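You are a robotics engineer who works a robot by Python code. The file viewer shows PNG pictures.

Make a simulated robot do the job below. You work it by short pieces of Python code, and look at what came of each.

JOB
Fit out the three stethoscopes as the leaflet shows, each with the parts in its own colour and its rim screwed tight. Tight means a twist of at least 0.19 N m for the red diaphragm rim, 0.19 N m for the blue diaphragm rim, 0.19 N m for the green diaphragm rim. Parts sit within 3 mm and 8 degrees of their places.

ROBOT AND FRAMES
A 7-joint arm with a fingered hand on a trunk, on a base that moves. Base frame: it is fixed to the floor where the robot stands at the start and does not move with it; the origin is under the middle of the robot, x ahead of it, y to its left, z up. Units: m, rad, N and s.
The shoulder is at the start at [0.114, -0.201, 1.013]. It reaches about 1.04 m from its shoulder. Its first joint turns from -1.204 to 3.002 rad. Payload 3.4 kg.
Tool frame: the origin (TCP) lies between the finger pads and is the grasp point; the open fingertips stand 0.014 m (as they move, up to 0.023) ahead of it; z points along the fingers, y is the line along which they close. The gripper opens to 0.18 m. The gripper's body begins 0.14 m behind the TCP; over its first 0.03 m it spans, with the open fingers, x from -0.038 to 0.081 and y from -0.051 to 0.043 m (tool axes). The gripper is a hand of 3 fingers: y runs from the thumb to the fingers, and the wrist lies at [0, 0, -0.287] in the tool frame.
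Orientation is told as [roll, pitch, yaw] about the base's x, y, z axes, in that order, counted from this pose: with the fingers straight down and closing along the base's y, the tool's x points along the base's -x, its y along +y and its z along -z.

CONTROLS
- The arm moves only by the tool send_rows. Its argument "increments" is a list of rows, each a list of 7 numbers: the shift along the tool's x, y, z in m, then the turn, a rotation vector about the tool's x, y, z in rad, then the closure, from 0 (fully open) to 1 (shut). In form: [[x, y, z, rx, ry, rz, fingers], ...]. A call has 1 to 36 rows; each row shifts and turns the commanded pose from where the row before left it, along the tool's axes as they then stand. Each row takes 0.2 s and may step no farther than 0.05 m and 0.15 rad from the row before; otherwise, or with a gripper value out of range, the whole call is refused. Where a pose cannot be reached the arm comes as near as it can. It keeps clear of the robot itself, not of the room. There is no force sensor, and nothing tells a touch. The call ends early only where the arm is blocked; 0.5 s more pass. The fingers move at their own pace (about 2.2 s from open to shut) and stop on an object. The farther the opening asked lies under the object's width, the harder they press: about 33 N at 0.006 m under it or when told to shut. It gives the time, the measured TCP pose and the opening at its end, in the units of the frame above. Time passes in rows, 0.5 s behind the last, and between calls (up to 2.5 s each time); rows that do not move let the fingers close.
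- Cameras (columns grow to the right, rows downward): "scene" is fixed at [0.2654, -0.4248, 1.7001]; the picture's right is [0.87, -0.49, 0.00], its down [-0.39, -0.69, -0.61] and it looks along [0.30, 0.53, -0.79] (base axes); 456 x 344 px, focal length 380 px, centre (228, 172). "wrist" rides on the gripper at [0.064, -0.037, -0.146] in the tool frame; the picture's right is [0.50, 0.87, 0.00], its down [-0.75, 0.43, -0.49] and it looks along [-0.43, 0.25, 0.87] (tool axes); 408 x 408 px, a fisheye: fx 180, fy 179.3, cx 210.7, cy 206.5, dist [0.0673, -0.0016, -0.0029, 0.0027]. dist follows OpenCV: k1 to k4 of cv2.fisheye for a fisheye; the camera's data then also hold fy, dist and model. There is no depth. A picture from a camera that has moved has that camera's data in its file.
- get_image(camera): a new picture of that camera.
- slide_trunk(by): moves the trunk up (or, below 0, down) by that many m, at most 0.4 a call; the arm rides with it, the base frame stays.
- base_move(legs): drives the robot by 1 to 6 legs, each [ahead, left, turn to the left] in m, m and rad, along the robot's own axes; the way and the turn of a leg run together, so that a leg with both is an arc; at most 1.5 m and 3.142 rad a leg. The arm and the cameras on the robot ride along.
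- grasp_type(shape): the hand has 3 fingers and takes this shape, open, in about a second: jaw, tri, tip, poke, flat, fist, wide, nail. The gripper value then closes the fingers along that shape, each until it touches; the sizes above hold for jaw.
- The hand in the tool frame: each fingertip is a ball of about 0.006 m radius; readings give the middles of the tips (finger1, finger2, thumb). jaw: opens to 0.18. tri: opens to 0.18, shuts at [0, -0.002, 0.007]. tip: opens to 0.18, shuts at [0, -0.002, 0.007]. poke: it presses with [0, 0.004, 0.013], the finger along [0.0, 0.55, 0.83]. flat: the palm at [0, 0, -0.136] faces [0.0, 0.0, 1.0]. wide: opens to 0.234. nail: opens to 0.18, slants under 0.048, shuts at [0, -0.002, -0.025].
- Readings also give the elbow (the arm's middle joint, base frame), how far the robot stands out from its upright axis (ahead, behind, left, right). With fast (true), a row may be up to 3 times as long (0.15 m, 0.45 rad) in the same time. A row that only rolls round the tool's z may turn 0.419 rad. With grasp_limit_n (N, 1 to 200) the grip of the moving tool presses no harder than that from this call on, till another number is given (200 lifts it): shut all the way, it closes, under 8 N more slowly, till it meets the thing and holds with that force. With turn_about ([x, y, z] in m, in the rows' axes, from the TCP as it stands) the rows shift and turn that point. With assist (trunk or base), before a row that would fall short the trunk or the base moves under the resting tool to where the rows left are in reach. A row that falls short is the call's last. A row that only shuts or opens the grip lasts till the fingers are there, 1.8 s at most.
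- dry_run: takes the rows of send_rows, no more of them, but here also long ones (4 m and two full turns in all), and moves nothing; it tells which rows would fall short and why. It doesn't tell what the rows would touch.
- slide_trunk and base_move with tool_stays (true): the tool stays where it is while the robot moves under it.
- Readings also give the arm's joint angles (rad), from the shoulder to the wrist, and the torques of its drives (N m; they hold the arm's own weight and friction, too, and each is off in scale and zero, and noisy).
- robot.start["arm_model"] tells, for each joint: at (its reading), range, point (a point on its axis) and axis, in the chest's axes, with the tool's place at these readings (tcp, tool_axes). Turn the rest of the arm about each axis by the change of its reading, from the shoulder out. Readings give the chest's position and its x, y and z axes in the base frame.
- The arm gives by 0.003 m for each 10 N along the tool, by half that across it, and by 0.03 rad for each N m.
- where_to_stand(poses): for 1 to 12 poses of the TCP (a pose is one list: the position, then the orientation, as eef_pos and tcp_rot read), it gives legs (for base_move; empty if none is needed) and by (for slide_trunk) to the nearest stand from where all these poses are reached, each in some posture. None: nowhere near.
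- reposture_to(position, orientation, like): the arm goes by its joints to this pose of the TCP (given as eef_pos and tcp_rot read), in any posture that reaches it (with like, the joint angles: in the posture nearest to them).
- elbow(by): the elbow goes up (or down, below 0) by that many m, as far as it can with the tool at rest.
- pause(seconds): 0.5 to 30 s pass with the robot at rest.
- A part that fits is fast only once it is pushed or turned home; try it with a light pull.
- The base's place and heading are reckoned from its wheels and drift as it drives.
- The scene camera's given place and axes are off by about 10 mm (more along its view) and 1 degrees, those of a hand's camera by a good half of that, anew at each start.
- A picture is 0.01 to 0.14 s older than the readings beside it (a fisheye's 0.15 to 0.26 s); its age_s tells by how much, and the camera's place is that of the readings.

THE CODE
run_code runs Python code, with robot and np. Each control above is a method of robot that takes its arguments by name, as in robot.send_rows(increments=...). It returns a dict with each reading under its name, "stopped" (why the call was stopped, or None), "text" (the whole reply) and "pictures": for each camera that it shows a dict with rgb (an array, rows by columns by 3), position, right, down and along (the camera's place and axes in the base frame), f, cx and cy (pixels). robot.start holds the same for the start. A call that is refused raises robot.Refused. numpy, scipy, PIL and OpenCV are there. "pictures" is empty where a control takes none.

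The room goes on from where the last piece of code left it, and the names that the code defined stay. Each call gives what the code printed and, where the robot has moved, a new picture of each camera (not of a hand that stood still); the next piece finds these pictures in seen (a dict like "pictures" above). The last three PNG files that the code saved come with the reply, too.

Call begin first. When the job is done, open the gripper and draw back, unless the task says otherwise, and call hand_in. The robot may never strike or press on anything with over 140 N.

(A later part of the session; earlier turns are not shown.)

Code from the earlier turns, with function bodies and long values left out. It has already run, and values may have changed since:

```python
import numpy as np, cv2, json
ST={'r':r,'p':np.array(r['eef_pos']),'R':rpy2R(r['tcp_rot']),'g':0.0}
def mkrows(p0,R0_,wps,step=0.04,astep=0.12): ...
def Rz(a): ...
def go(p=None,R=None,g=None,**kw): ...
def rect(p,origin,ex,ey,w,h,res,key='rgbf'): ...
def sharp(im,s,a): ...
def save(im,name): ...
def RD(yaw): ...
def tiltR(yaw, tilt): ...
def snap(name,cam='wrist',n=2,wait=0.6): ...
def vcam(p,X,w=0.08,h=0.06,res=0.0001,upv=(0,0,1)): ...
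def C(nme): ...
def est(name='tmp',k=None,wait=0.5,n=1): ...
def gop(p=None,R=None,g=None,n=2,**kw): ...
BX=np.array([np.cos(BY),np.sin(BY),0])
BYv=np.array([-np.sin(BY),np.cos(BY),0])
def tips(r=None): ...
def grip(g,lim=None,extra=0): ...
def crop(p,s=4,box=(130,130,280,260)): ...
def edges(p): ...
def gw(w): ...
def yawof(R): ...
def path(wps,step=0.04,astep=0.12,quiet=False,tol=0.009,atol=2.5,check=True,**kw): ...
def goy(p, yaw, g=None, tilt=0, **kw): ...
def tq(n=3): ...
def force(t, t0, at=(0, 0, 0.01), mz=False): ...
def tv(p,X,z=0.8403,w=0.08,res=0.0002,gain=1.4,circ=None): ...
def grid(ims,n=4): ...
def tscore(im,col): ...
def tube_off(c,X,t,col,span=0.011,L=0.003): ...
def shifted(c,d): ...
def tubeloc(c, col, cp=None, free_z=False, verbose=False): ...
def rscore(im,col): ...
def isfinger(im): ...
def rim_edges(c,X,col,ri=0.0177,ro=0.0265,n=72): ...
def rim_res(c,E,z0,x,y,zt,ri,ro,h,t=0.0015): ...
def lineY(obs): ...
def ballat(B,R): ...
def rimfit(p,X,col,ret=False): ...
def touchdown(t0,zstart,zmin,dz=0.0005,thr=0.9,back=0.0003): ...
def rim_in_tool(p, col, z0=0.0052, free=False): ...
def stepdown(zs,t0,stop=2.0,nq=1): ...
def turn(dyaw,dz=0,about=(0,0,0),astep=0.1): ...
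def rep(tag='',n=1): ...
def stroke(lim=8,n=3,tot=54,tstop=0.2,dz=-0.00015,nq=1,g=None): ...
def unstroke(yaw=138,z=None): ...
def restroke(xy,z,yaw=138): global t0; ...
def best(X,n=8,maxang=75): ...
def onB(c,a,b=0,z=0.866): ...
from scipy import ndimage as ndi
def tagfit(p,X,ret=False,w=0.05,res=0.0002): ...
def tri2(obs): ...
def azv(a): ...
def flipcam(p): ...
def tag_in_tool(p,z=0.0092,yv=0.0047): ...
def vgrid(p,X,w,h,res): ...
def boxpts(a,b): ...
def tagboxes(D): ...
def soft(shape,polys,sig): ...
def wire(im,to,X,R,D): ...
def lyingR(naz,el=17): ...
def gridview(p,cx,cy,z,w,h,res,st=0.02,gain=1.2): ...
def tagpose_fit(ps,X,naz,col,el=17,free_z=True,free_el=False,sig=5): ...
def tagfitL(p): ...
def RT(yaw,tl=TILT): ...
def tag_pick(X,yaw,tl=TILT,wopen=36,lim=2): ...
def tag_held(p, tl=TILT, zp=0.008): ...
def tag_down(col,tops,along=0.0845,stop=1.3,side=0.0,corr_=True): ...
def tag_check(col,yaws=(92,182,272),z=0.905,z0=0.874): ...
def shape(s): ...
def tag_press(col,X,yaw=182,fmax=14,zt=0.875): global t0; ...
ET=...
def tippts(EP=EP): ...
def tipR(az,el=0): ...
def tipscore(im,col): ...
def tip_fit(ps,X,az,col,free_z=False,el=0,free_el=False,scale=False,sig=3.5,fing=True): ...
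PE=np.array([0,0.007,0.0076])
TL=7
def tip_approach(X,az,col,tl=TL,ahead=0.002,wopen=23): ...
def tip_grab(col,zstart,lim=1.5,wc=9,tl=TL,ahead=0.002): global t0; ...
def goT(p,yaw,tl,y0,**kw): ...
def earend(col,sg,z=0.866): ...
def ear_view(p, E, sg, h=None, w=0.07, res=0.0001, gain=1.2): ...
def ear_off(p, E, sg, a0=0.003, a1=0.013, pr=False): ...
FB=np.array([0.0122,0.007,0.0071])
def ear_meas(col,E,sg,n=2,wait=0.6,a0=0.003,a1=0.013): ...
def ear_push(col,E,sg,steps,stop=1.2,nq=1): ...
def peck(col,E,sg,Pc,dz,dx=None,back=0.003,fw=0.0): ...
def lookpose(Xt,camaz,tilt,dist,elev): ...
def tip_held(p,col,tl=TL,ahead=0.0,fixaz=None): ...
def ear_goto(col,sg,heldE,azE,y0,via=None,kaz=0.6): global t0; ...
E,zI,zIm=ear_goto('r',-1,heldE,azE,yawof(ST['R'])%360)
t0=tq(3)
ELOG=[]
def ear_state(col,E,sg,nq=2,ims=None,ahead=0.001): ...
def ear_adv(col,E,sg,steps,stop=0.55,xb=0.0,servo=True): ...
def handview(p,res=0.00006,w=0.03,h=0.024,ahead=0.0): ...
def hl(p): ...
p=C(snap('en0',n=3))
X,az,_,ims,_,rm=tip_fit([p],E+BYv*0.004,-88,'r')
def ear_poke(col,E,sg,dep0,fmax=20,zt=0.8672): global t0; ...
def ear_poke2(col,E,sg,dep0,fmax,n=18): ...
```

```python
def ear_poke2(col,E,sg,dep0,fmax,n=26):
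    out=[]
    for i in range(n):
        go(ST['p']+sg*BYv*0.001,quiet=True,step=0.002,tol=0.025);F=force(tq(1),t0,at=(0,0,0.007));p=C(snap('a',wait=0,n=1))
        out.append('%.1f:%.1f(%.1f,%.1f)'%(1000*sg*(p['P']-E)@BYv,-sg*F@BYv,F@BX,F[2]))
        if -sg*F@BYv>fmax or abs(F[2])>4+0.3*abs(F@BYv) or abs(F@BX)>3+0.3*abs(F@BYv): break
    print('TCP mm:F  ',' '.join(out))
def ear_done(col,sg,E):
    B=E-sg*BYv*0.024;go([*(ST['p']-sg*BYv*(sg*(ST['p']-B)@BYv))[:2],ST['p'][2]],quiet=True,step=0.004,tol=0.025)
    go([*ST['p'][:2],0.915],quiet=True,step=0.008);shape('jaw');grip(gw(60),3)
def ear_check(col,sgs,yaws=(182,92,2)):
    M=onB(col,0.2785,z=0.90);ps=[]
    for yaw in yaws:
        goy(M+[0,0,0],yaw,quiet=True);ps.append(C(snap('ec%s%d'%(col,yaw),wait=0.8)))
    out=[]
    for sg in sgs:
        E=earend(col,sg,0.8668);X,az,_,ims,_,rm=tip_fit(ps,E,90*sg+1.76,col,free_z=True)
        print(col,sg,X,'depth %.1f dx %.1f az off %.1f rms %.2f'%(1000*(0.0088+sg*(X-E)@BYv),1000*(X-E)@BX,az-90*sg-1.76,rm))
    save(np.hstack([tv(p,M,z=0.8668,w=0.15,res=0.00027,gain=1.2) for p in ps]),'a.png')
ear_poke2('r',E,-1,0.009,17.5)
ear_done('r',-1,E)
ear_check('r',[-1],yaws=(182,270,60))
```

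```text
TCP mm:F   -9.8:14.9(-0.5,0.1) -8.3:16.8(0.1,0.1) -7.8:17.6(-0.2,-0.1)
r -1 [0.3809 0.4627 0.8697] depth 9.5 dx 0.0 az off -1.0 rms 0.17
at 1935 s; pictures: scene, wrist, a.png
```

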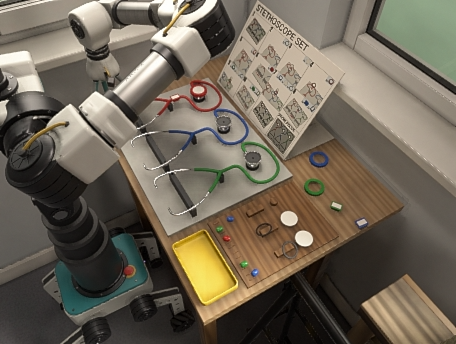

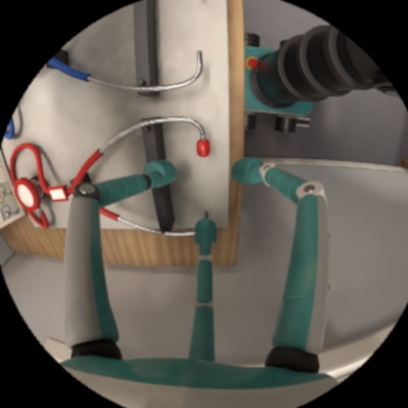

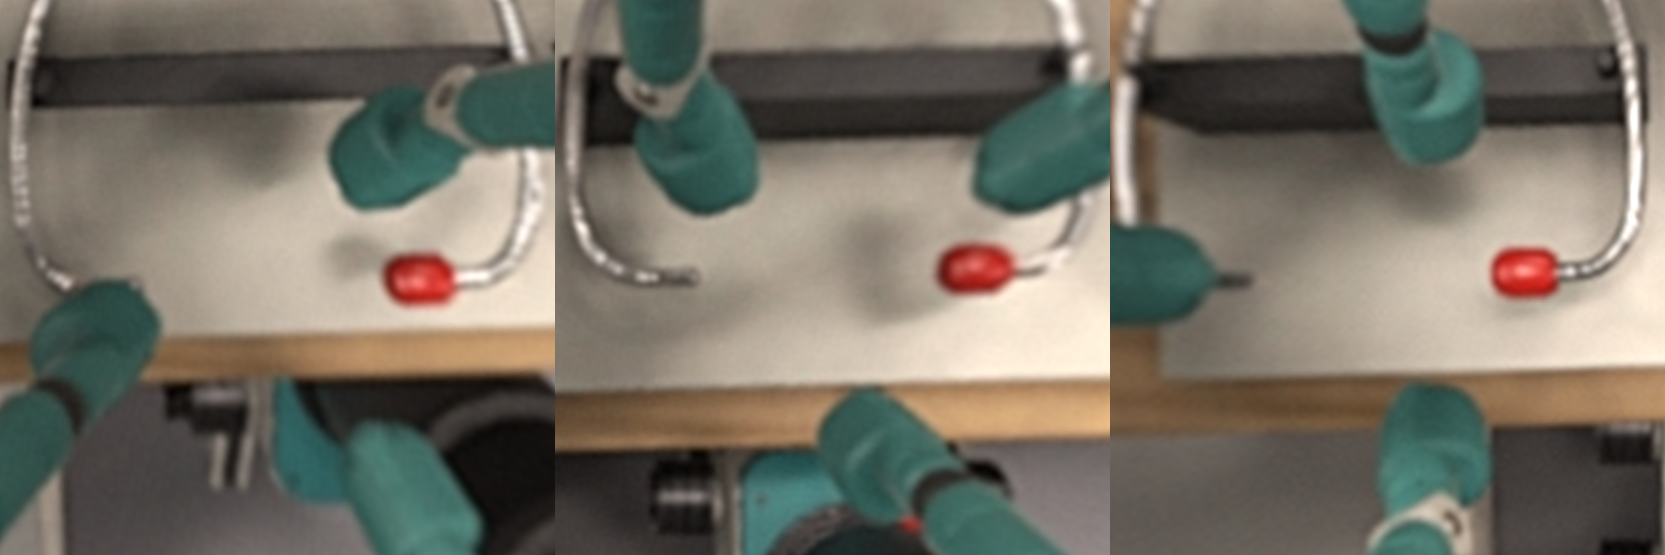

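```python
def yaw0():
    ref=np.degrees(2.9-ST['r']['joint angles'][6]);y=yawof(ST['R']);return y+360*np.round((ref-y)/360)
def goy(p,yaw,g=None,tilt=0,**kw):
    y0=yaw0();n=int(np.ceil(abs(yaw-y0)/80+1e-6));p=np.array(p,float);g=ST['g'] if g is None else g
    return path([(ST['p']+(p-ST['p'])*(i+1)/n,tiltR(y0+(yaw-y0)*(i+1)/n,tilt*(i+1)/n),g) for i in range(n)],**kw)
def tip_survey(key,az,yaws=(130,200,270),z=0.885,zt=0.8354):
    X=ET[key].copy();X[2]=zt;ps=[]
    for yaw in yaws:
        goy([X[0],X[1],z],yaw,quiet=True);ps.append(C(snap('sv_%s_%d'%(key,yaw),wait=0.8)))
    X1,az1,_,ims,_,rm=tip_fit(ps,X,az,key[0],free_z=True);print('free z',X1,az1,rm)
    X,az,_,ims,_,rm=tip_fit(ps,[X1[0],X1[1],zt],az1,key[0]);print(X,az,rm)
    save(np.hstack(ims),'a.png');save(gridview(ps[-1],X[0],X[1],0.83,0.1,0.1,0.00016,st=0.02,gain=1.1),'b.png');ET[key]=X;return X,az,ps
go([*ST['p'][:2],0.93],quiet=True)
goy([0.49,0.0,0.93],130,quiet=True)
X,az,ps=tip_survey('r2',-35)
```

```text
free z [ 0.4895 -0.003   0.8342] -39.692916591853 0.1229173115894753
[ 0.4897 -0.0028  0.8354] -40.13975122259968 0.13552531954031136
at 1949 s; pictures: scene, wrist, a.png, b.png
```

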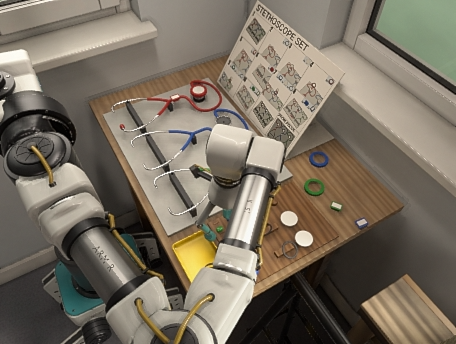

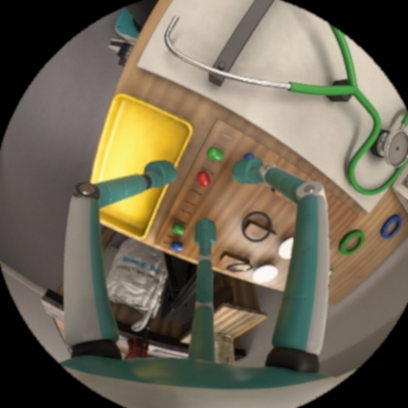

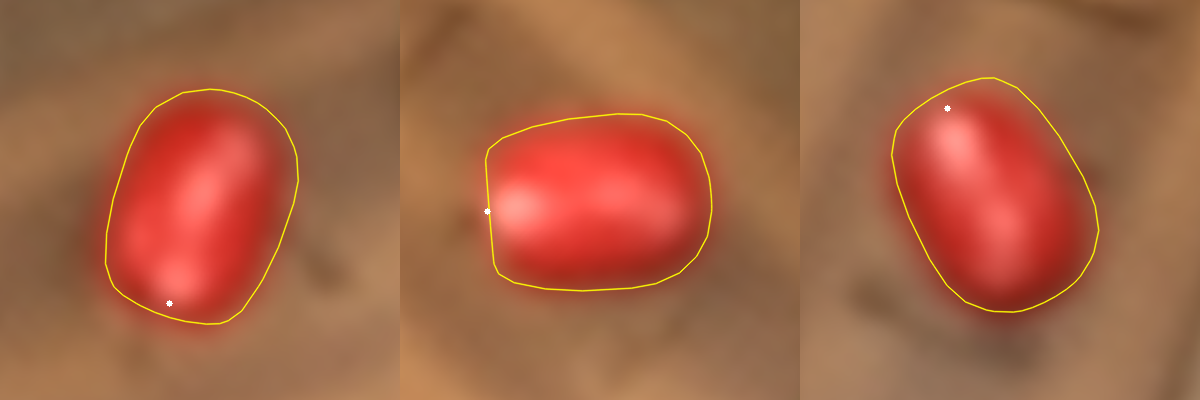

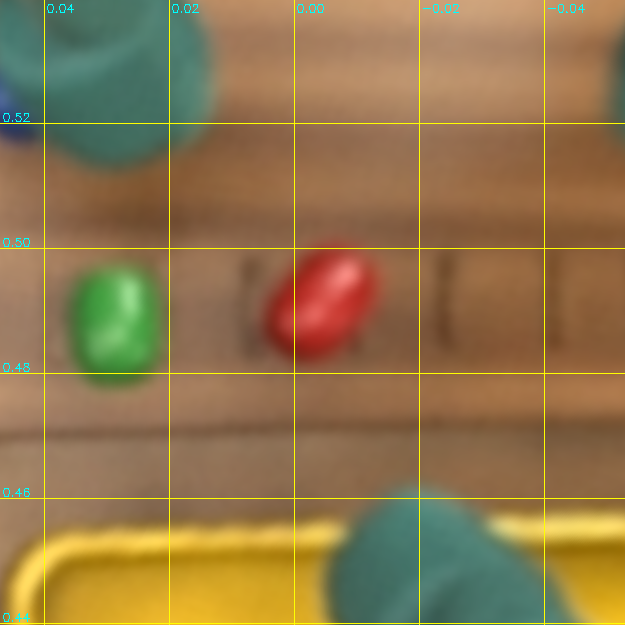

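```python
ims=[]
for key in ('r2','b2','g2','b1','g1'):
    b=[x for x in best(ET[key],40,72) if x[1] in ('t1','t2','t4','gk1','gk0','pa1','pa0')][:3]
    for D,k,*_ in b:
        im=np.clip(sharp(vcam(C(k),ET[key],0.04,0.03,0.00015),6,0.8)*1.1,0,255).astype(np.uint8).copy();cv2.putText(im,key+' '+k+' %d'%_[-1],(5,20),0,0.6,(255,255,0),1);ims.append(im)
save(grid(ims,6),'b.png')
goy([X[0],X[1],0.885],az+270,quiet=True)
off,im,p=tip_approach(X,az,'r',ahead=0.0,wopen=24)
t0=tq(3);zc=touchdown(t0,0.8468,0.841,dz=0.0004,thr=0.7,back=0.0005)
p=C(snap('a'));print(p['P'],ST['p']);tip_held(p,'r');save(crop(p,7,(150,140,260,245)),'a.png')
```

```text
gop [0.4851 0.001  0.8598] [array([ 1.6,  3.1, -3.4]), array([ 0.2, -0.9,  0.4])] [0.07 0.03 0.01] q [ 1.71  1.46 -1.69  2.18 -1.49  1.53 -1.72]
 h 0.016 [ -1.8   0.1 -16.4] az -57.2
 h 0.008 [ 0.9  0.2 -8.7] az -48.5
 h 0.004 [-0.1  0.4 -4.8] az -45.9
  touch at cmd z 0.8440 F [ 0.2 -0.2  1.2]
[0.4832 0.0003 0.846 ] [0.4843 0.0016 0.8445]
  tip off pinch mm [0.3 1.6 0. ] az -1.7 rms 0.13
at 1971 s; pictures: scene, wrist, b.png, a.png
```

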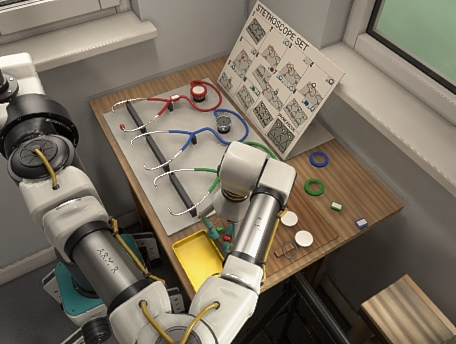

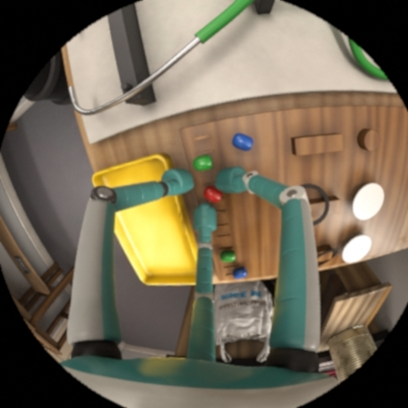

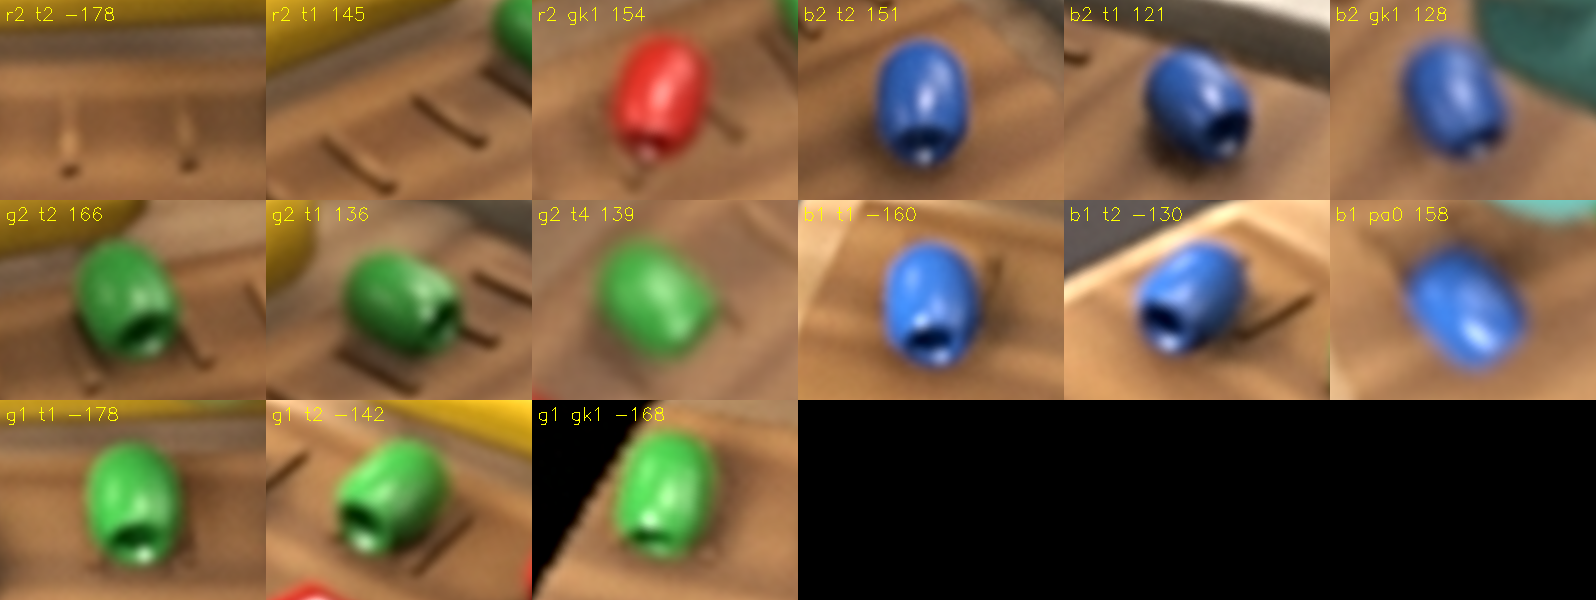

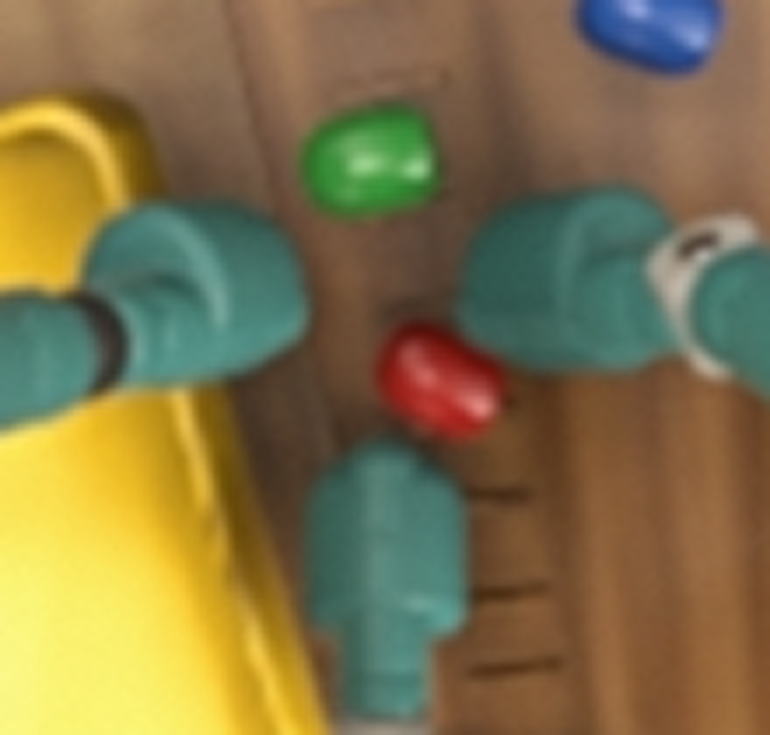

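```python
go(ST['p']+0.0006*azv(50)+[0,0,0.0002],quiet=True)
grip(gw(10),1.5);print(tips());p=C(snap('a'));tip_held(p,'r');z1=ST['p'][2]
go(ST['p']+[0,0,0.005],quiet=True,step=0.0025);p=C(snap('a'));h,a_,im=tip_held(p,'r');print(tips());ims=[crop(p,6,(160,150,250,235))]
if ST['r']['gripper_width']>0.011:
    R=RT(270,TL);P=np.array([0.528,-0.025,0])-R@h;go([P[0],P[1],z1+0.005],R,quiet=True,step=0.008,astep=0.1)
    est(k=0.6);t0=tq(2);zc=touchdown(t0,0.8475,0.841,dz=0.0005,thr=0.6,back=0.0003)
    grip(gw(26),1.5);p=C(snap('a'));print(p['P']);h,a_,im=tip_held(p,'r');ims.append(crop(p,6,(160,150,250,235)))
save(np.hstack(ims),'a.png')
```

```text
w 0.0179 r [17.  15.2 13.8] z [8.5 8.5 6.3]
  tip off pinch mm [-0.7  1.1  0. ] az -3.5 rms 0.16
  tip off pinch mm [-2.6  1.   0. ] az -3.5 rms 0.28
w 0.0171 r [13.6 11.6 13.8] z [7.4 7.5 6.3]
  touch at cmd z 0.8444 F [ 0.1 -0.1  1.2]
[ 0.5243 -0.0262  0.846 ]
  tip off pinch mm [-1.5 -0.4  0. ] az -2.0 rms 0.13
at 1995 s; pictures: scene, wrist, a.png
```

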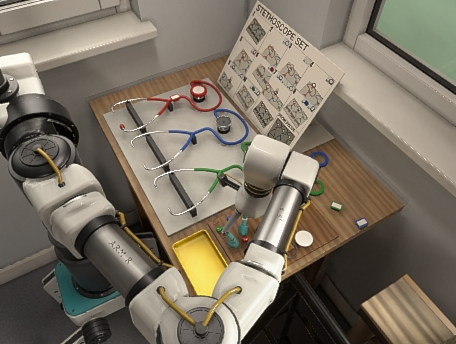

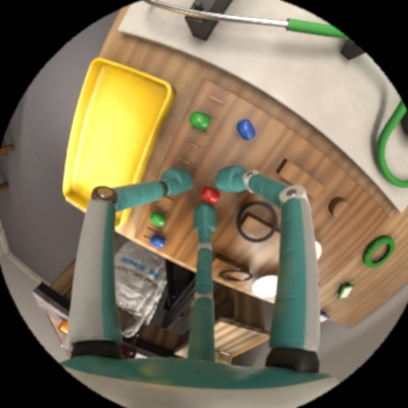

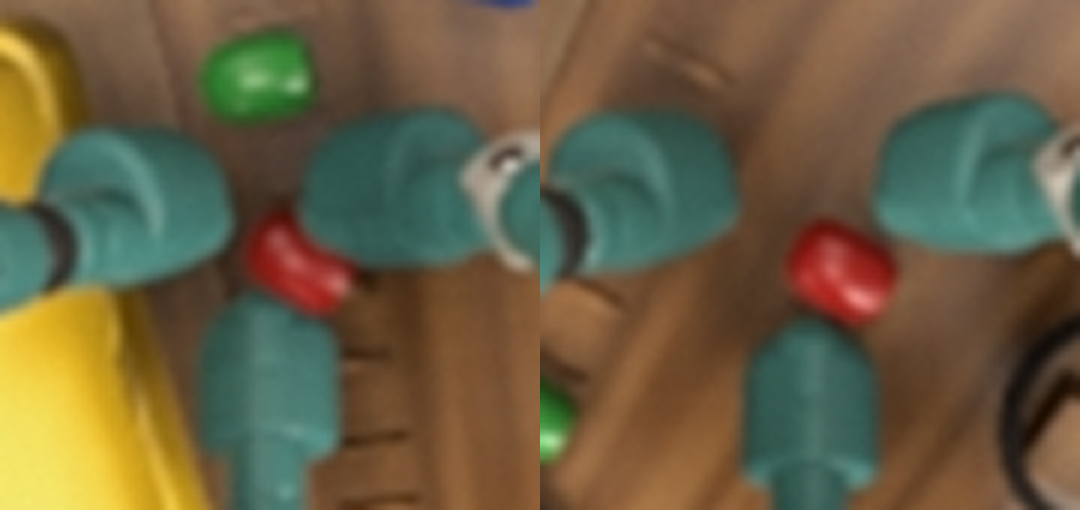

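```python
def tip_regrip(col,zb=0.8435,want=0.0006,lim=1.5):
    global t0
    e,rv=est(k=0.6);go([*ST['p'][:2],zb+0.0025],quiet=True,step=0.002)
    for it in range(4):
        p=C(snap('a'));R=RT(270,TL);h,a_,im=tip_held(p,col)
        dz=p['P'][2]-(zb+0.0004);rel=R@(h-PE)+[0.5*0.42*dz,-0.866*0.42*dz*0.95,0]-[want,0,0]
        if np.abs(rel[:2]).max()<0.0005 and abs(a_)<4: break
        Rw=ST['R']@R.T;d=Rw@rel;d[2]=0;c=ST['p']+ST['R']@PE;Rn=Rz(a_*0.7 if abs(a_)>3 else 0)@ST['R'];go(c+d-Rn@PE,Rn,quiet=True)
    t0=tq(2);zc=touchdown(t0,ST['p'][2]-0.0008,zb-0.004,dz=0.0004,thr=0.7,back=0.0005)
    p=C(snap('ep0',n=2));h,a_,im=tip_held(p,col);ims=[crop(p,6,(160,150,250,235))];print(p['P'])
    grip(gw(9),lim);print(tips(),np.round(force(tq(1),t0,at=PE),1))
    p=C(snap('ep1',n=2));ims.append(crop(p,6,(160,150,250,235)));tip_held(p,col)
    go(ST['p']+[0,0,0.005],quiet=True,step=0.002);print(tips())
    p=C(snap('ep2',n=2));h,a_,im=tip_held(p,col);ims.append(crop(p,6,(160,150,250,235)))
    save(np.hstack(ims),'a.png');return h,a_
heldE,azE=tip_regrip('r')
P=earend('r',1)+[0,-0.02,0.04]
for yy in (361.76,1.76):
    y0=yaw0();n=6;rows=mkrows(ST['p'],ST['R'],[(ST['p']+[0,0,0.06],ST['R'],ST['g'])]+[(ST['p']+[0,0,0.06]+(P-ST['p']-[0,0,0.06])*(i+1)/n,RT(y0+(yy-y0)*(i+1)/n,TL),ST['g']) for i in range(n)],0.1,0.3)
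    print(yy,y0,robot.dry_run(increments=rows)['text'][:300])
```

```text
tip off pinch mm [-1.3 -0.4  0. ] az -1.4 rms 0.13
  tip off pinch mm [0.1 0.4 0. ] az -1.2 rms 0.13
  touch at cmd z 0.8449 F [-0.2  0.   1.3]
  tip off pinch mm [-0.2  0.1  0. ] az -1.0 rms 0.14
[ 0.5227 -0.0273  0.8447]
w 0.0139 r [13.6 14.4 10.2] z [6.9 6.6 6.7] [-0.1  0.   0.1]
  tip off pinch mm [-1.3 -0.5  0. ] az -3.7 rms 0.22
w 0.0140 r [13.6 14.4 10.2] z [6.9 6.6 6.7]
  tip off pinch mm [-1.3 -0.5  0. ] az -3.7 rms 0.22
361.76 270.16430286433564 every row is in reach
fingertips at the last pose, as now bent (base frame): [[0.367, 0.521, 0.896], [0.391, 0.522, 0.896], [0.38, 0.505, 0.898]]
1.76 270.16430286433564 would fall short: row 19 (row 19: joint 2, 7 at its end (1 is at the shoulder); short by 0.007 m and 0.052 rad; another posture of the arm reaches the last pose; with assist the robot looks for a place from which the rows are in reach)
fingertips at the last pose, as now bent (base frame): [[0.367,
at 2007 s; pictures: scene, wrist, a.png
```

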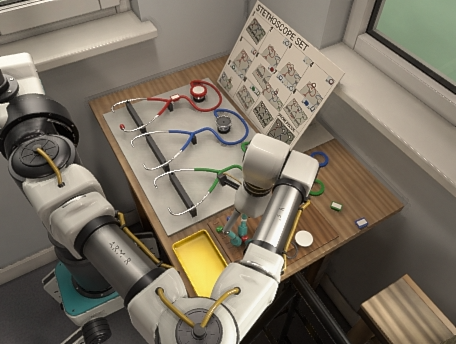

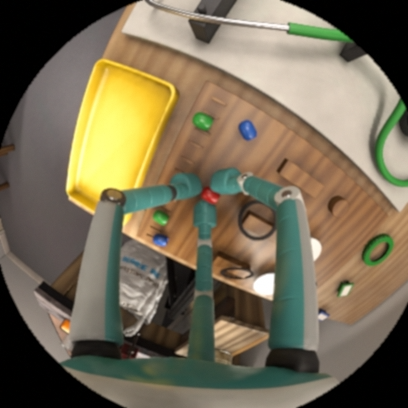

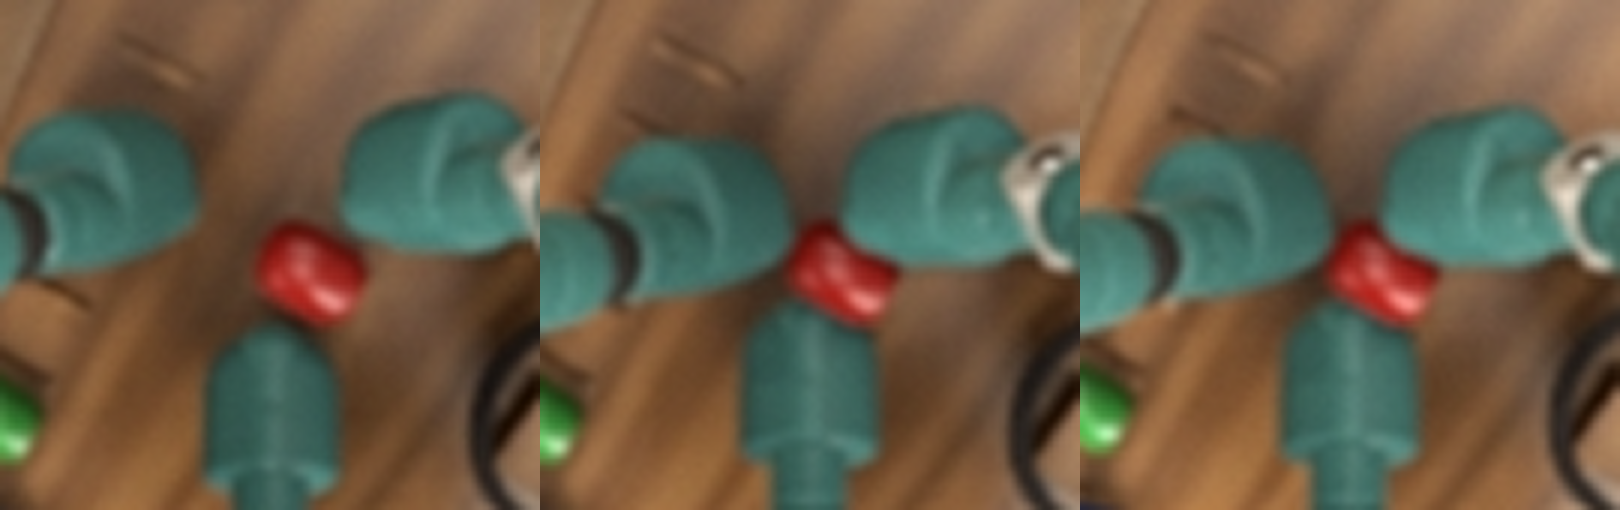

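```python
def ear_goto(col,sg,heldE,azE,yaw,kaz=0.5,dzb=0.0012):
    global t0
    E=earend(col,sg,0.868);yawE=yaw-kaz*azE;RE=RT(yawE,TL);y0=yaw0()
    go([*ST['p'][:2],0.905],quiet=True,step=0.01)
    P=E-sg*BYv*0.016-RE@heldE
    goT([P[0],P[1],0.905],yawE,TL,y0,step=0.016,astep=0.07,quiet=True)
    gop([P[0],P[1],0.8895],RE,step=0.008)
    p=C(snap('a'));h,az,im=tip_held(p,col);o=ear_off(p,E,sg,pr=True);print(tips())
    assert ST['r']['gripper_width']>0.0105 and abs(o)<0.003
    Pt=E+BX*o*0.8+sg*BYv*0.007-RE@FB
    go([Pt[0],Pt[1],0.8895],quiet=True,step=0.006);zs=[C(snap('a',n=1))['P'][2]-ST['p'][2]]
    t0=tq(3);zc=touchdown(t0,0.8875-zs[0],0.879,dz=0.0004,thr=0.6,back=0.0012);zs.append(C(snap('a',n=1))['P'][2]-ST['p'][2])
    go([*ST['p'][:2],0.8895],quiet=True,step=0.004);zs.append(C(snap('a',n=1))['P'][2]-ST['p'][2])
    P=E+BX*o*0.8-sg*BYv*0.0135-RE@h;zI=zc-0.0091+dzb
    go([P[0],P[1],0.8895],quiet=True,step=0.006);go([P[0],P[1],zI],quiet=True,step=0.004)
    zIm=zc+np.mean(zs)-0.0091+dzb
    print('touch meas %.4f'%(zc+np.mean(zs)),np.round(np.array(zs)*1000,1))
    for i in range(3):
        p,dx,gap,E2=ear_meas(col,E,sg,n=2);print('   TCP z %.4f want %.4f'%(p['P'][2],zIm))
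        if abs(dx)<0.0003 or i==2: break
        go(ST['p']+BX*dx*0.7,quiet=True)
    t0=tq(3)
    save(cv2.resize(ear_view(p,E2,sg,w=0.05,gain=1.4),None,fx=1.4,fy=1.4,interpolation=cv2.INTER_CUBIC),'a.png')
    return E,zIm
E,zIm=ear_goto('r',1,heldE,azE,361.76)
```

```text
gop [0.3789 0.5151 0.8895] [array([ 1. , -2.1, -2.8]), array([ 0.2,  0.9, -0.5])] [ 0.27 -0.12  0.22] q [ 1.73 -0.29 -1.6   1.71 -1.48  1.64 -2.78]
  tip off pinch mm [-0.9 -0.7  0. ] az -1.6 rms 0.16
  tube off -2.5 width 4.6 score 3.42
w 0.0140 r [13.6 14.4 10.2] z [6.9 6.6 6.7]
  touch at cmd z 0.8847 F [-0.5  0.1  0.9]
touch meas 0.8852 [-0.1  1.   0.4]
  tip off pinch mm [-1.  -0.6  0. ] az -1.6 rms 0.16
  tip z 0.8680 dx -1.1 gap 5.4
   TCP z 0.8764 want 0.8773
  tip off pinch mm [-1.  -0.6  0. ] az -2.0 rms 0.16
  tip z 0.8681 dx -0.4 gap 5.4
   TCP z 0.8765 want 0.8773
  tip off pinch mm [-1.  -0.6  0. ] az -2.0 rms 0.15
  tip z 0.8687 dx 0.7 gap 3.8
   TCP z 0.8771 want 0.8773
at 2042 s; pictures: scene, wrist, a.png
```

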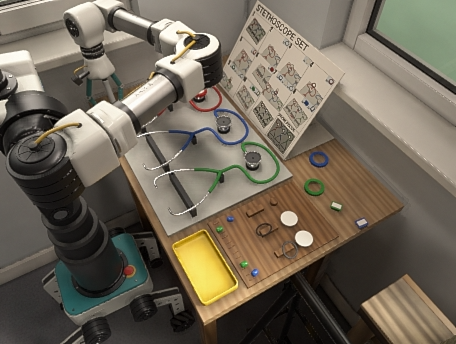

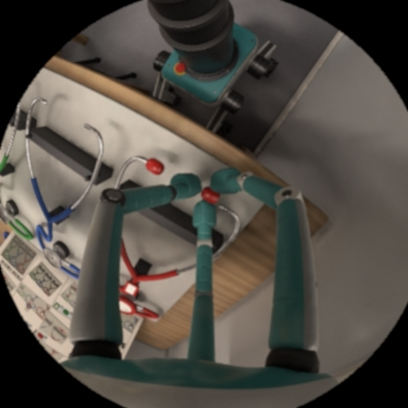

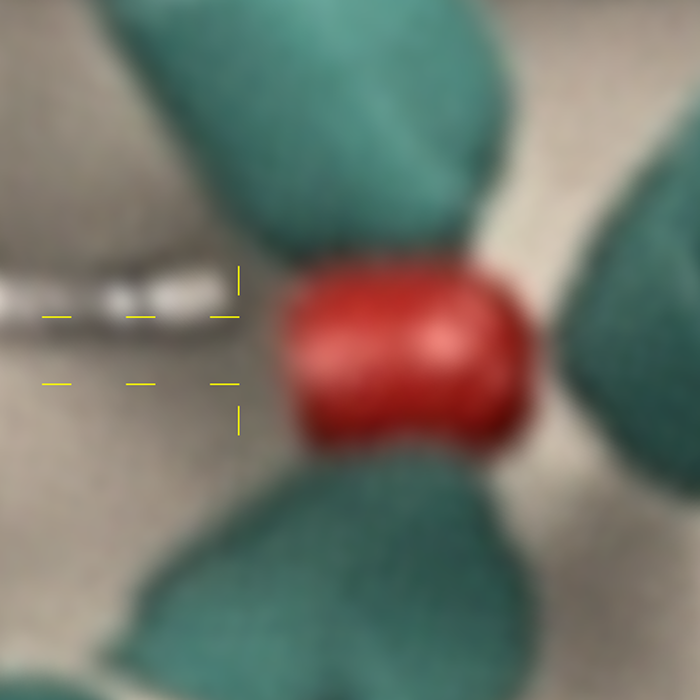

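```python
def ear_off(p,E,sg,a0=0.003,a1=0.013,pr=False,rng=0.0028):
    res=0.0001;im=rect(p,E+BX*0.009+sg*BYv*a0,sg*BYv,-BX,a1-a0,0.018,res).mean(2);s=ndi.gaussian_filter1d(np.log(im+10).mean(1),1.5);x=0.009-(np.arange(len(s))+.5)*res
    idx=np.nonzero(np.abs(x)<rng)[0]
    dk=s[idx-21]+s[idx+21];sc=(s[idx-38]+s[idx+38]-dk)+0.5*(s[idx-4]+s[idx+4]-dk)
    i=int(np.argmax(sc))
    if pr: print('  tube off %.1f score %.2f'%(1000*x[idx[i]],sc[i]))
    return x[idx[i]]
p=C('a');ear_off(p,E,1,pr=True)
for k in ('re0','re1','re3'):
    for sg in (-1,1): print(k,sg,end='');ear_off(C(k),earend('r',sg,0.8675),sg,pr=True)
for i in range(3): print(i,end='');ear_off(ELOG[i][0],earend('r',-1,0.867),-1,pr=True)
for i in range(4):
    p,dx,gap,E2=ear_meas('r',E,1,n=2);print('   TCP z %.4f want %.4f'%(p['P'][2],zIm))
    if abs(dx)<0.0003 or i==3: break
    go(ST['p']+BX*dx*0.8,quiet=True)
t0=tq(3)
save(cv2.resize(ear_view(p,E2,1,w=0.05,gain=1.4),None,fx=1.4,fy=1.4,interpolation=cv2.INTER_CUBIC),'a.png')
```

```text
tube off 1.0 score 0.37
re0 -1  tube off -0.4 score 0.34
re0 1  tube off 0.1 score 0.20
re1 -1  tube off -0.3 score 0.50
re1 1  tube off -0.3 score 0.17
re3 -1  tube off -0.2 score 0.35
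re3 1  tube off 0.6 score 0.23
0  tube off -0.5 score 0.65
1  tube off -0.4 score 0.67
2  tube off -0.4 score 0.68
  tip off pinch mm [-1.  -0.6  0. ] az -1.9 rms 0.16
  tip z 0.8687 dx 4.1 gap 3.8
   TCP z 0.8771 want 0.8773
  tip off pinch mm [-1.  -0.6  0. ] az -2.0 rms 0.16
  tip z 0.8698 dx 0.5 gap 4.8
   TCP z 0.8782 want 0.8773
  tip off pinch mm [-1.  -0.6  0. ] az -1.8 rms 0.15
  tip z 0.8701 dx 0.3 gap 4.5
   TCP z 0.8785 want 0.8773
  tip off pinch mm [-1.  -0.6  0. ] az -1.9 rms 0.16
  tip z 0.8701 dx 0.3 gap 4.5
   TCP z 0.8785 want 0.8773
at 2047 s; pictures: scene, wrist, a.png
```

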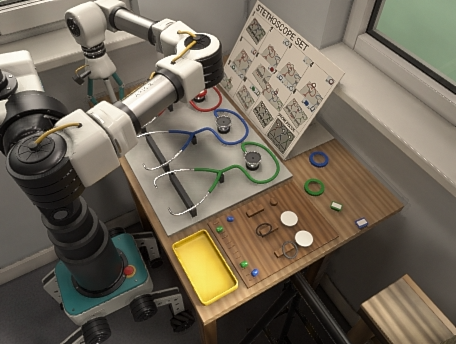

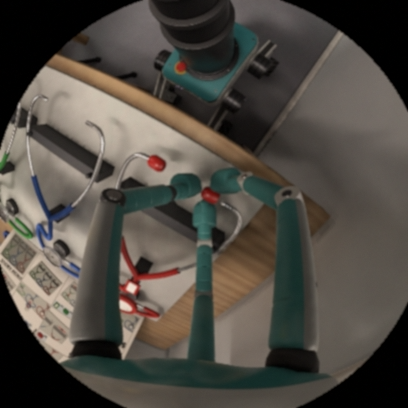

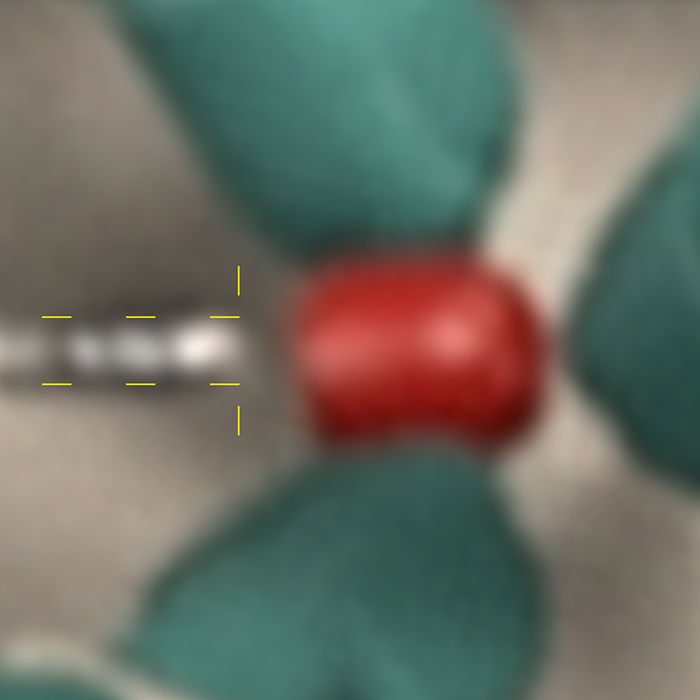

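```python
go(ST['p']+[0,0,-0.001]+BX*0.0005,quiet=True)
def ear_adv(col,E,sg,steps,stop=0.9,xb=0.0,servo=True):
    ims=[];dx=0
    for s in steps:
        go(ST['p']+sg*BYv*s+BX*dx,quiet=True,step=0.002,tol=0.014);F,dx,dep,h=ear_state(col,E,sg,ims=ims,nq=1)
        dx=0.6*(dx+xb) if servo and dep<-0.0007 and abs(dx+xb)<0.002 else 0
        if F[0]>stop: break
    save(grid(ims[-8:],4),'a.png');return F,dep
ear_adv('r',E,1,[0.0015,0.0015]+[0.0008]*8)
```

```text
#41 depth meas -1.4 cmd -3.3 dx -3.2 z 0.8675 Fax 0.0 Fx -0.0 Fz -0.3 in hand [-1.  -0.6] az -1.6 w 14.4
#42 depth meas -1.4 cmd -1.8 dx -3.3 z 0.8675 Fax 0.1 Fx -0.1 Fz -0.4 in hand [-1.  -0.6] az -1.9 w 14.4
#43 depth meas -1.3 cmd -1.1 dx -4.0 z 0.8669 Fax 0.0 Fx 0.1 Fz -0.1 in hand [-1.  -0.6] az -1.6 w 14.4
#44 depth meas -0.0 cmd -0.8 dx -3.9 z 0.8677 Fax 0.8 Fx 0.1 Fz -0.3 in hand [-1.6 -0.6] az -5.1 w 14.4
#45 depth meas 0.0 cmd 0.0 dx -3.9 z 0.8677 Fax 0.7 Fx 0.2 Fz -0.3 in hand [-1.6 -0.6] az -5.1 w 14.4
#46 depth meas 0.9 cmd 0.1 dx -3.9 z 0.8673 Fax 1.4 Fx 0.3 Fz -0.4 in hand [-2.3 -0.7] az -5.7 w 14.5
at 2053 s; pictures: scene, wrist, a.png
```

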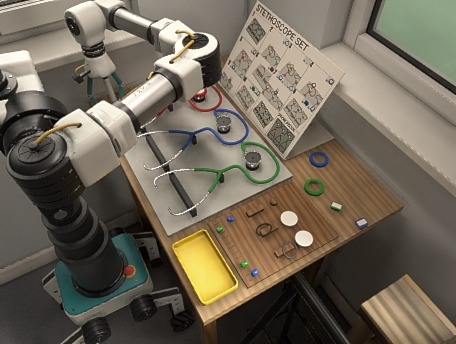

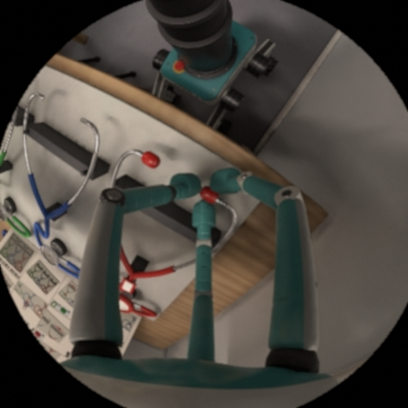

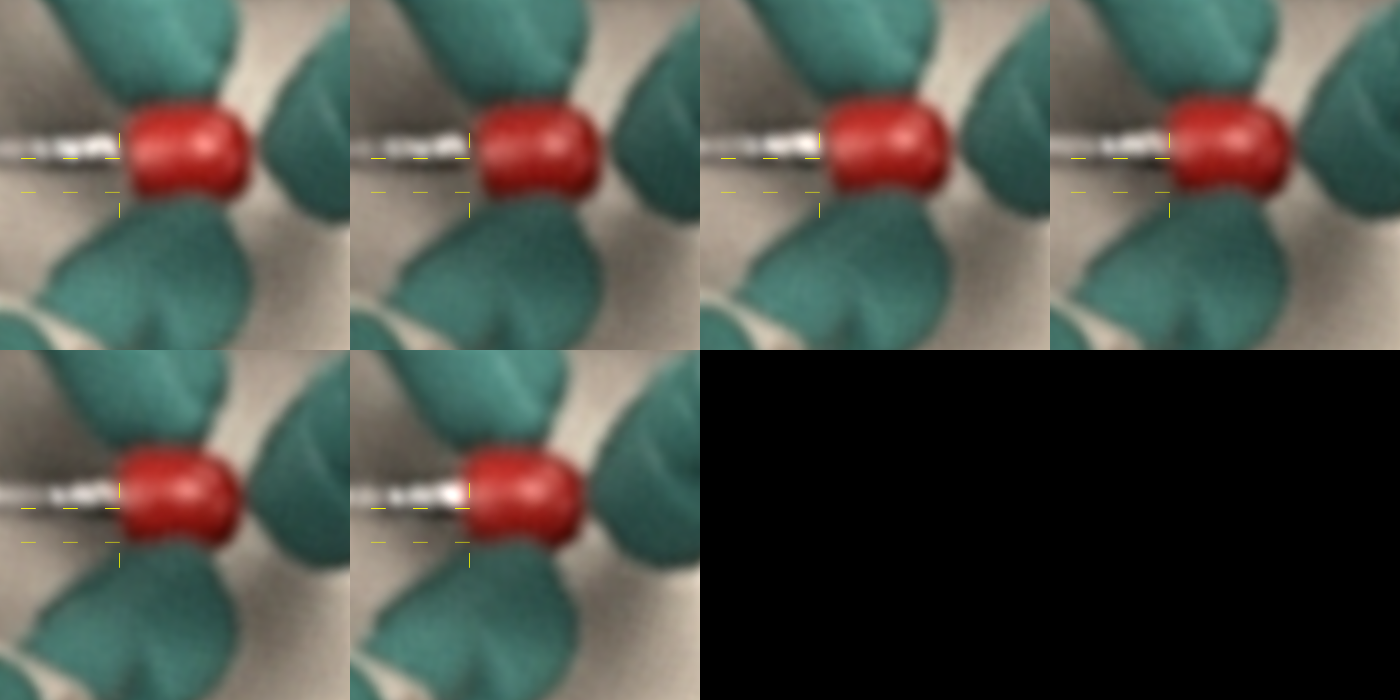

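```python
def ear_off(p,E,sg,a0=0.003,a1=0.013,pr=False,rng=0.0035):
    res=0.0001;im=rect(p,E+BX*0.009+sg*BYv*a0,sg*BYv,-BX,a1-a0,0.018,res).mean(2);s=ndi.gaussian_filter1d(np.log(im.mean(1)+10),1.5);x=0.009-(np.arange(len(s))+.5)*res
    idx=np.nonzero(np.abs(x)<rng)[0];c=0.5*(s[idx-4]+s[idx+4])
    l,r_=c-s[idx-22],c-s[idx+22];sc=np.minimum(l,r_)+0.5*(l+r_)+0.35*(s[idx-40]+s[idx+40]-s[idx-22]-s[idx+22])
    i=int(np.argmax(sc))
    if pr: print('  tube off %.1f score %.2f'%(1000*x[idx[i]],sc[i]))
    return x[idx[i]]
print([round(1000*ear_off(ELOG[i][0],earend('r',-1,0.867),-1),1) for i in range(3)],[round(1000*ear_off(ELOG[i][0],E,1),1) for i in range(41,47)],[round(1000*ear_off(C(k),earend('r',sg,0.8675),sg),1) for k in ('re0','re1','re3') for sg in (-1,1)])
ims=[]
go(ST['p']+[0,0,0.0008],quiet=True);ear_state('r',E,1,ims=ims,ahead=0.002)
grip(gw(8),4);ear_state('r',E,1,ims=ims,ahead=0.002)
go(ST['p']+BYv*0.001,quiet=True);ear_state('r',E,1,ims=ims,ahead=0.002)
go(ST['p']+BYv*0.001,quiet=True);ear_state('r',E,1,ims=ims,ahead=0.002)
save(grid(ims,4),'a.png')
```

```text
[np.float64(-0.5), np.float64(-0.3), np.float64(-0.4)] [np.float64(0.8), np.float64(0.9), np.float64(0.9), np.float64(1.3), np.float64(1.3), np.float64(1.2)] [np.float64(-0.4), np.float64(-3.5), np.float64(-0.2), np.float64(-0.2), np.float64(-0.2), np.float64(0.6)]
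#47 depth meas 1.0 cmd 0.2 dx 0.1 z 0.8676 Fax 1.0 Fx 0.1 Fz -0.2 in hand [-2.2 -0.6] az -5.5 w 14.5
#48 depth meas 1.2 cmd 0.5 dx 0.3 z 0.8678 Fax 0.9 Fx 0.0 Fz -0.4 in hand [-1.9 -0.4] az -5.8 w 13.4
#49 depth meas 1.0 cmd 1.3 dx 0.6 z 0.8684 Fax 1.4 Fx 0.8 Fz -0.3 in hand [-2.1 -0.6] az -6.7 w 13.8
#50 depth meas 1.8 cmd 1.9 dx 0.4 z 0.8685 Fax 2.6 Fx 0.6 Fz -0.1 in hand [-2.5 -0.2] az -7.5 w 12.1
at 2059 s; pictures: scene, wrist, a.png
```

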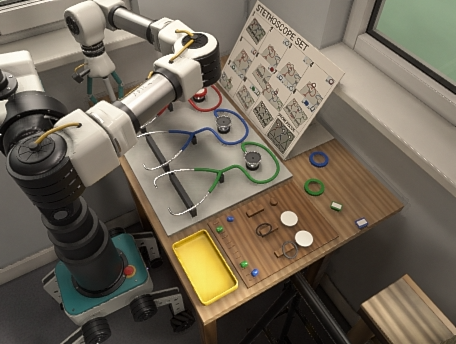

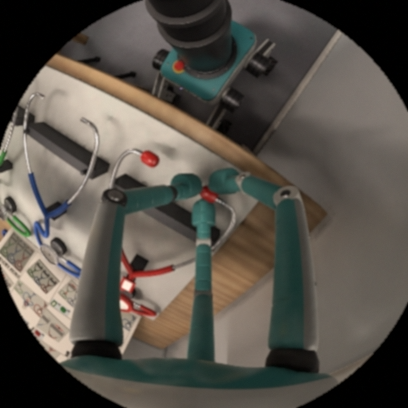

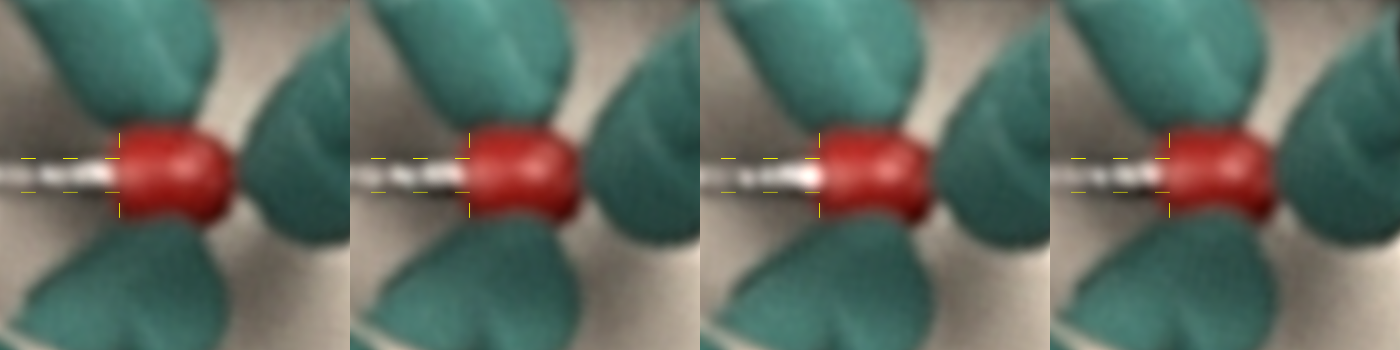

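```python
def ear_press(col,E,sg,lim=8,want=0.0045,fmax=8,n=10):
    ims=[];grip(gw(8),lim);F,dx,dep,h=ear_state(col,E,sg,ims=ims,ahead=0.003,nq=1)
    for i in range(n):
        go(ST['p']+sg*BYv*0.001+BX*0.0003*np.clip(F[1],-1.5,1.5)+[0,0,0.0002*np.clip(F[2],-1.5,1.5)],quiet=True,step=0.002,tol=0.014);F,dx,dep,h=ear_state(col,E,sg,ims=ims,ahead=0.003,nq=1)
        if h[0]<-0.0055 or F[0]>fmax or dep>want: break
    save(grid(ims[-8:],4),'a.png');return F,dep
F,dep=ear_press('r',E,1)
```

```text
#51 depth meas 2.6 cmd 2.8 dx 0.4 z 0.8688 Fax 3.0 Fx 0.5 Fz 0.4 in hand [-1.6 -0.1] az -10.5 w 11.9
#52 depth meas 4.1 cmd 3.6 dx 0.4 z 0.8695 Fax 3.2 Fx 0.5 Fz -0.0 in hand [-1.7  0.1] az -7.1 w 12.0
#53 depth meas 4.3 cmd 4.7 dx 0.3 z 0.8692 Fax 3.7 Fx 0.9 Fz 1.0 in hand [-1.7 -0.1] az -8.4 w 12.1
#54 depth meas 3.2 cmd 5.3 dx 0.3 z 0.8686 Fax 4.4 Fx 0.5 Fz 1.2 in hand [-2.   0.1] az -7.0 w 12.6
#55 depth meas 3.3 cmd 6.2 dx 0.3 z 0.8684 Fax 4.9 Fx 0.3 Fz 1.2 in hand [-2.1  0.2] az -5.9 w 12.7
#56 depth meas 4.2 cmd 6.9 dx 0.5 z 0.8699 Fax 6.4 Fx 0.4 Fz 0.8 in hand [-2.5  0.3] az -1.4 w 12.7
#57 depth meas 4.3 cmd 7.7 dx 0.2 z 0.8697 Fax 7.1 Fx -0.1 Fz 1.4 in hand [-2.7  0.3] az -1.8 w 12.3
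#58 depth meas 5.3 cmd 8.1 dx 0.2 z 0.8696 Fax 8.2 Fx -0.0 Fz 1.2 in hand [-3.2  0.6] az 2.7 w 12.4
at 2067 s; pictures: scene, wrist, a.png
```

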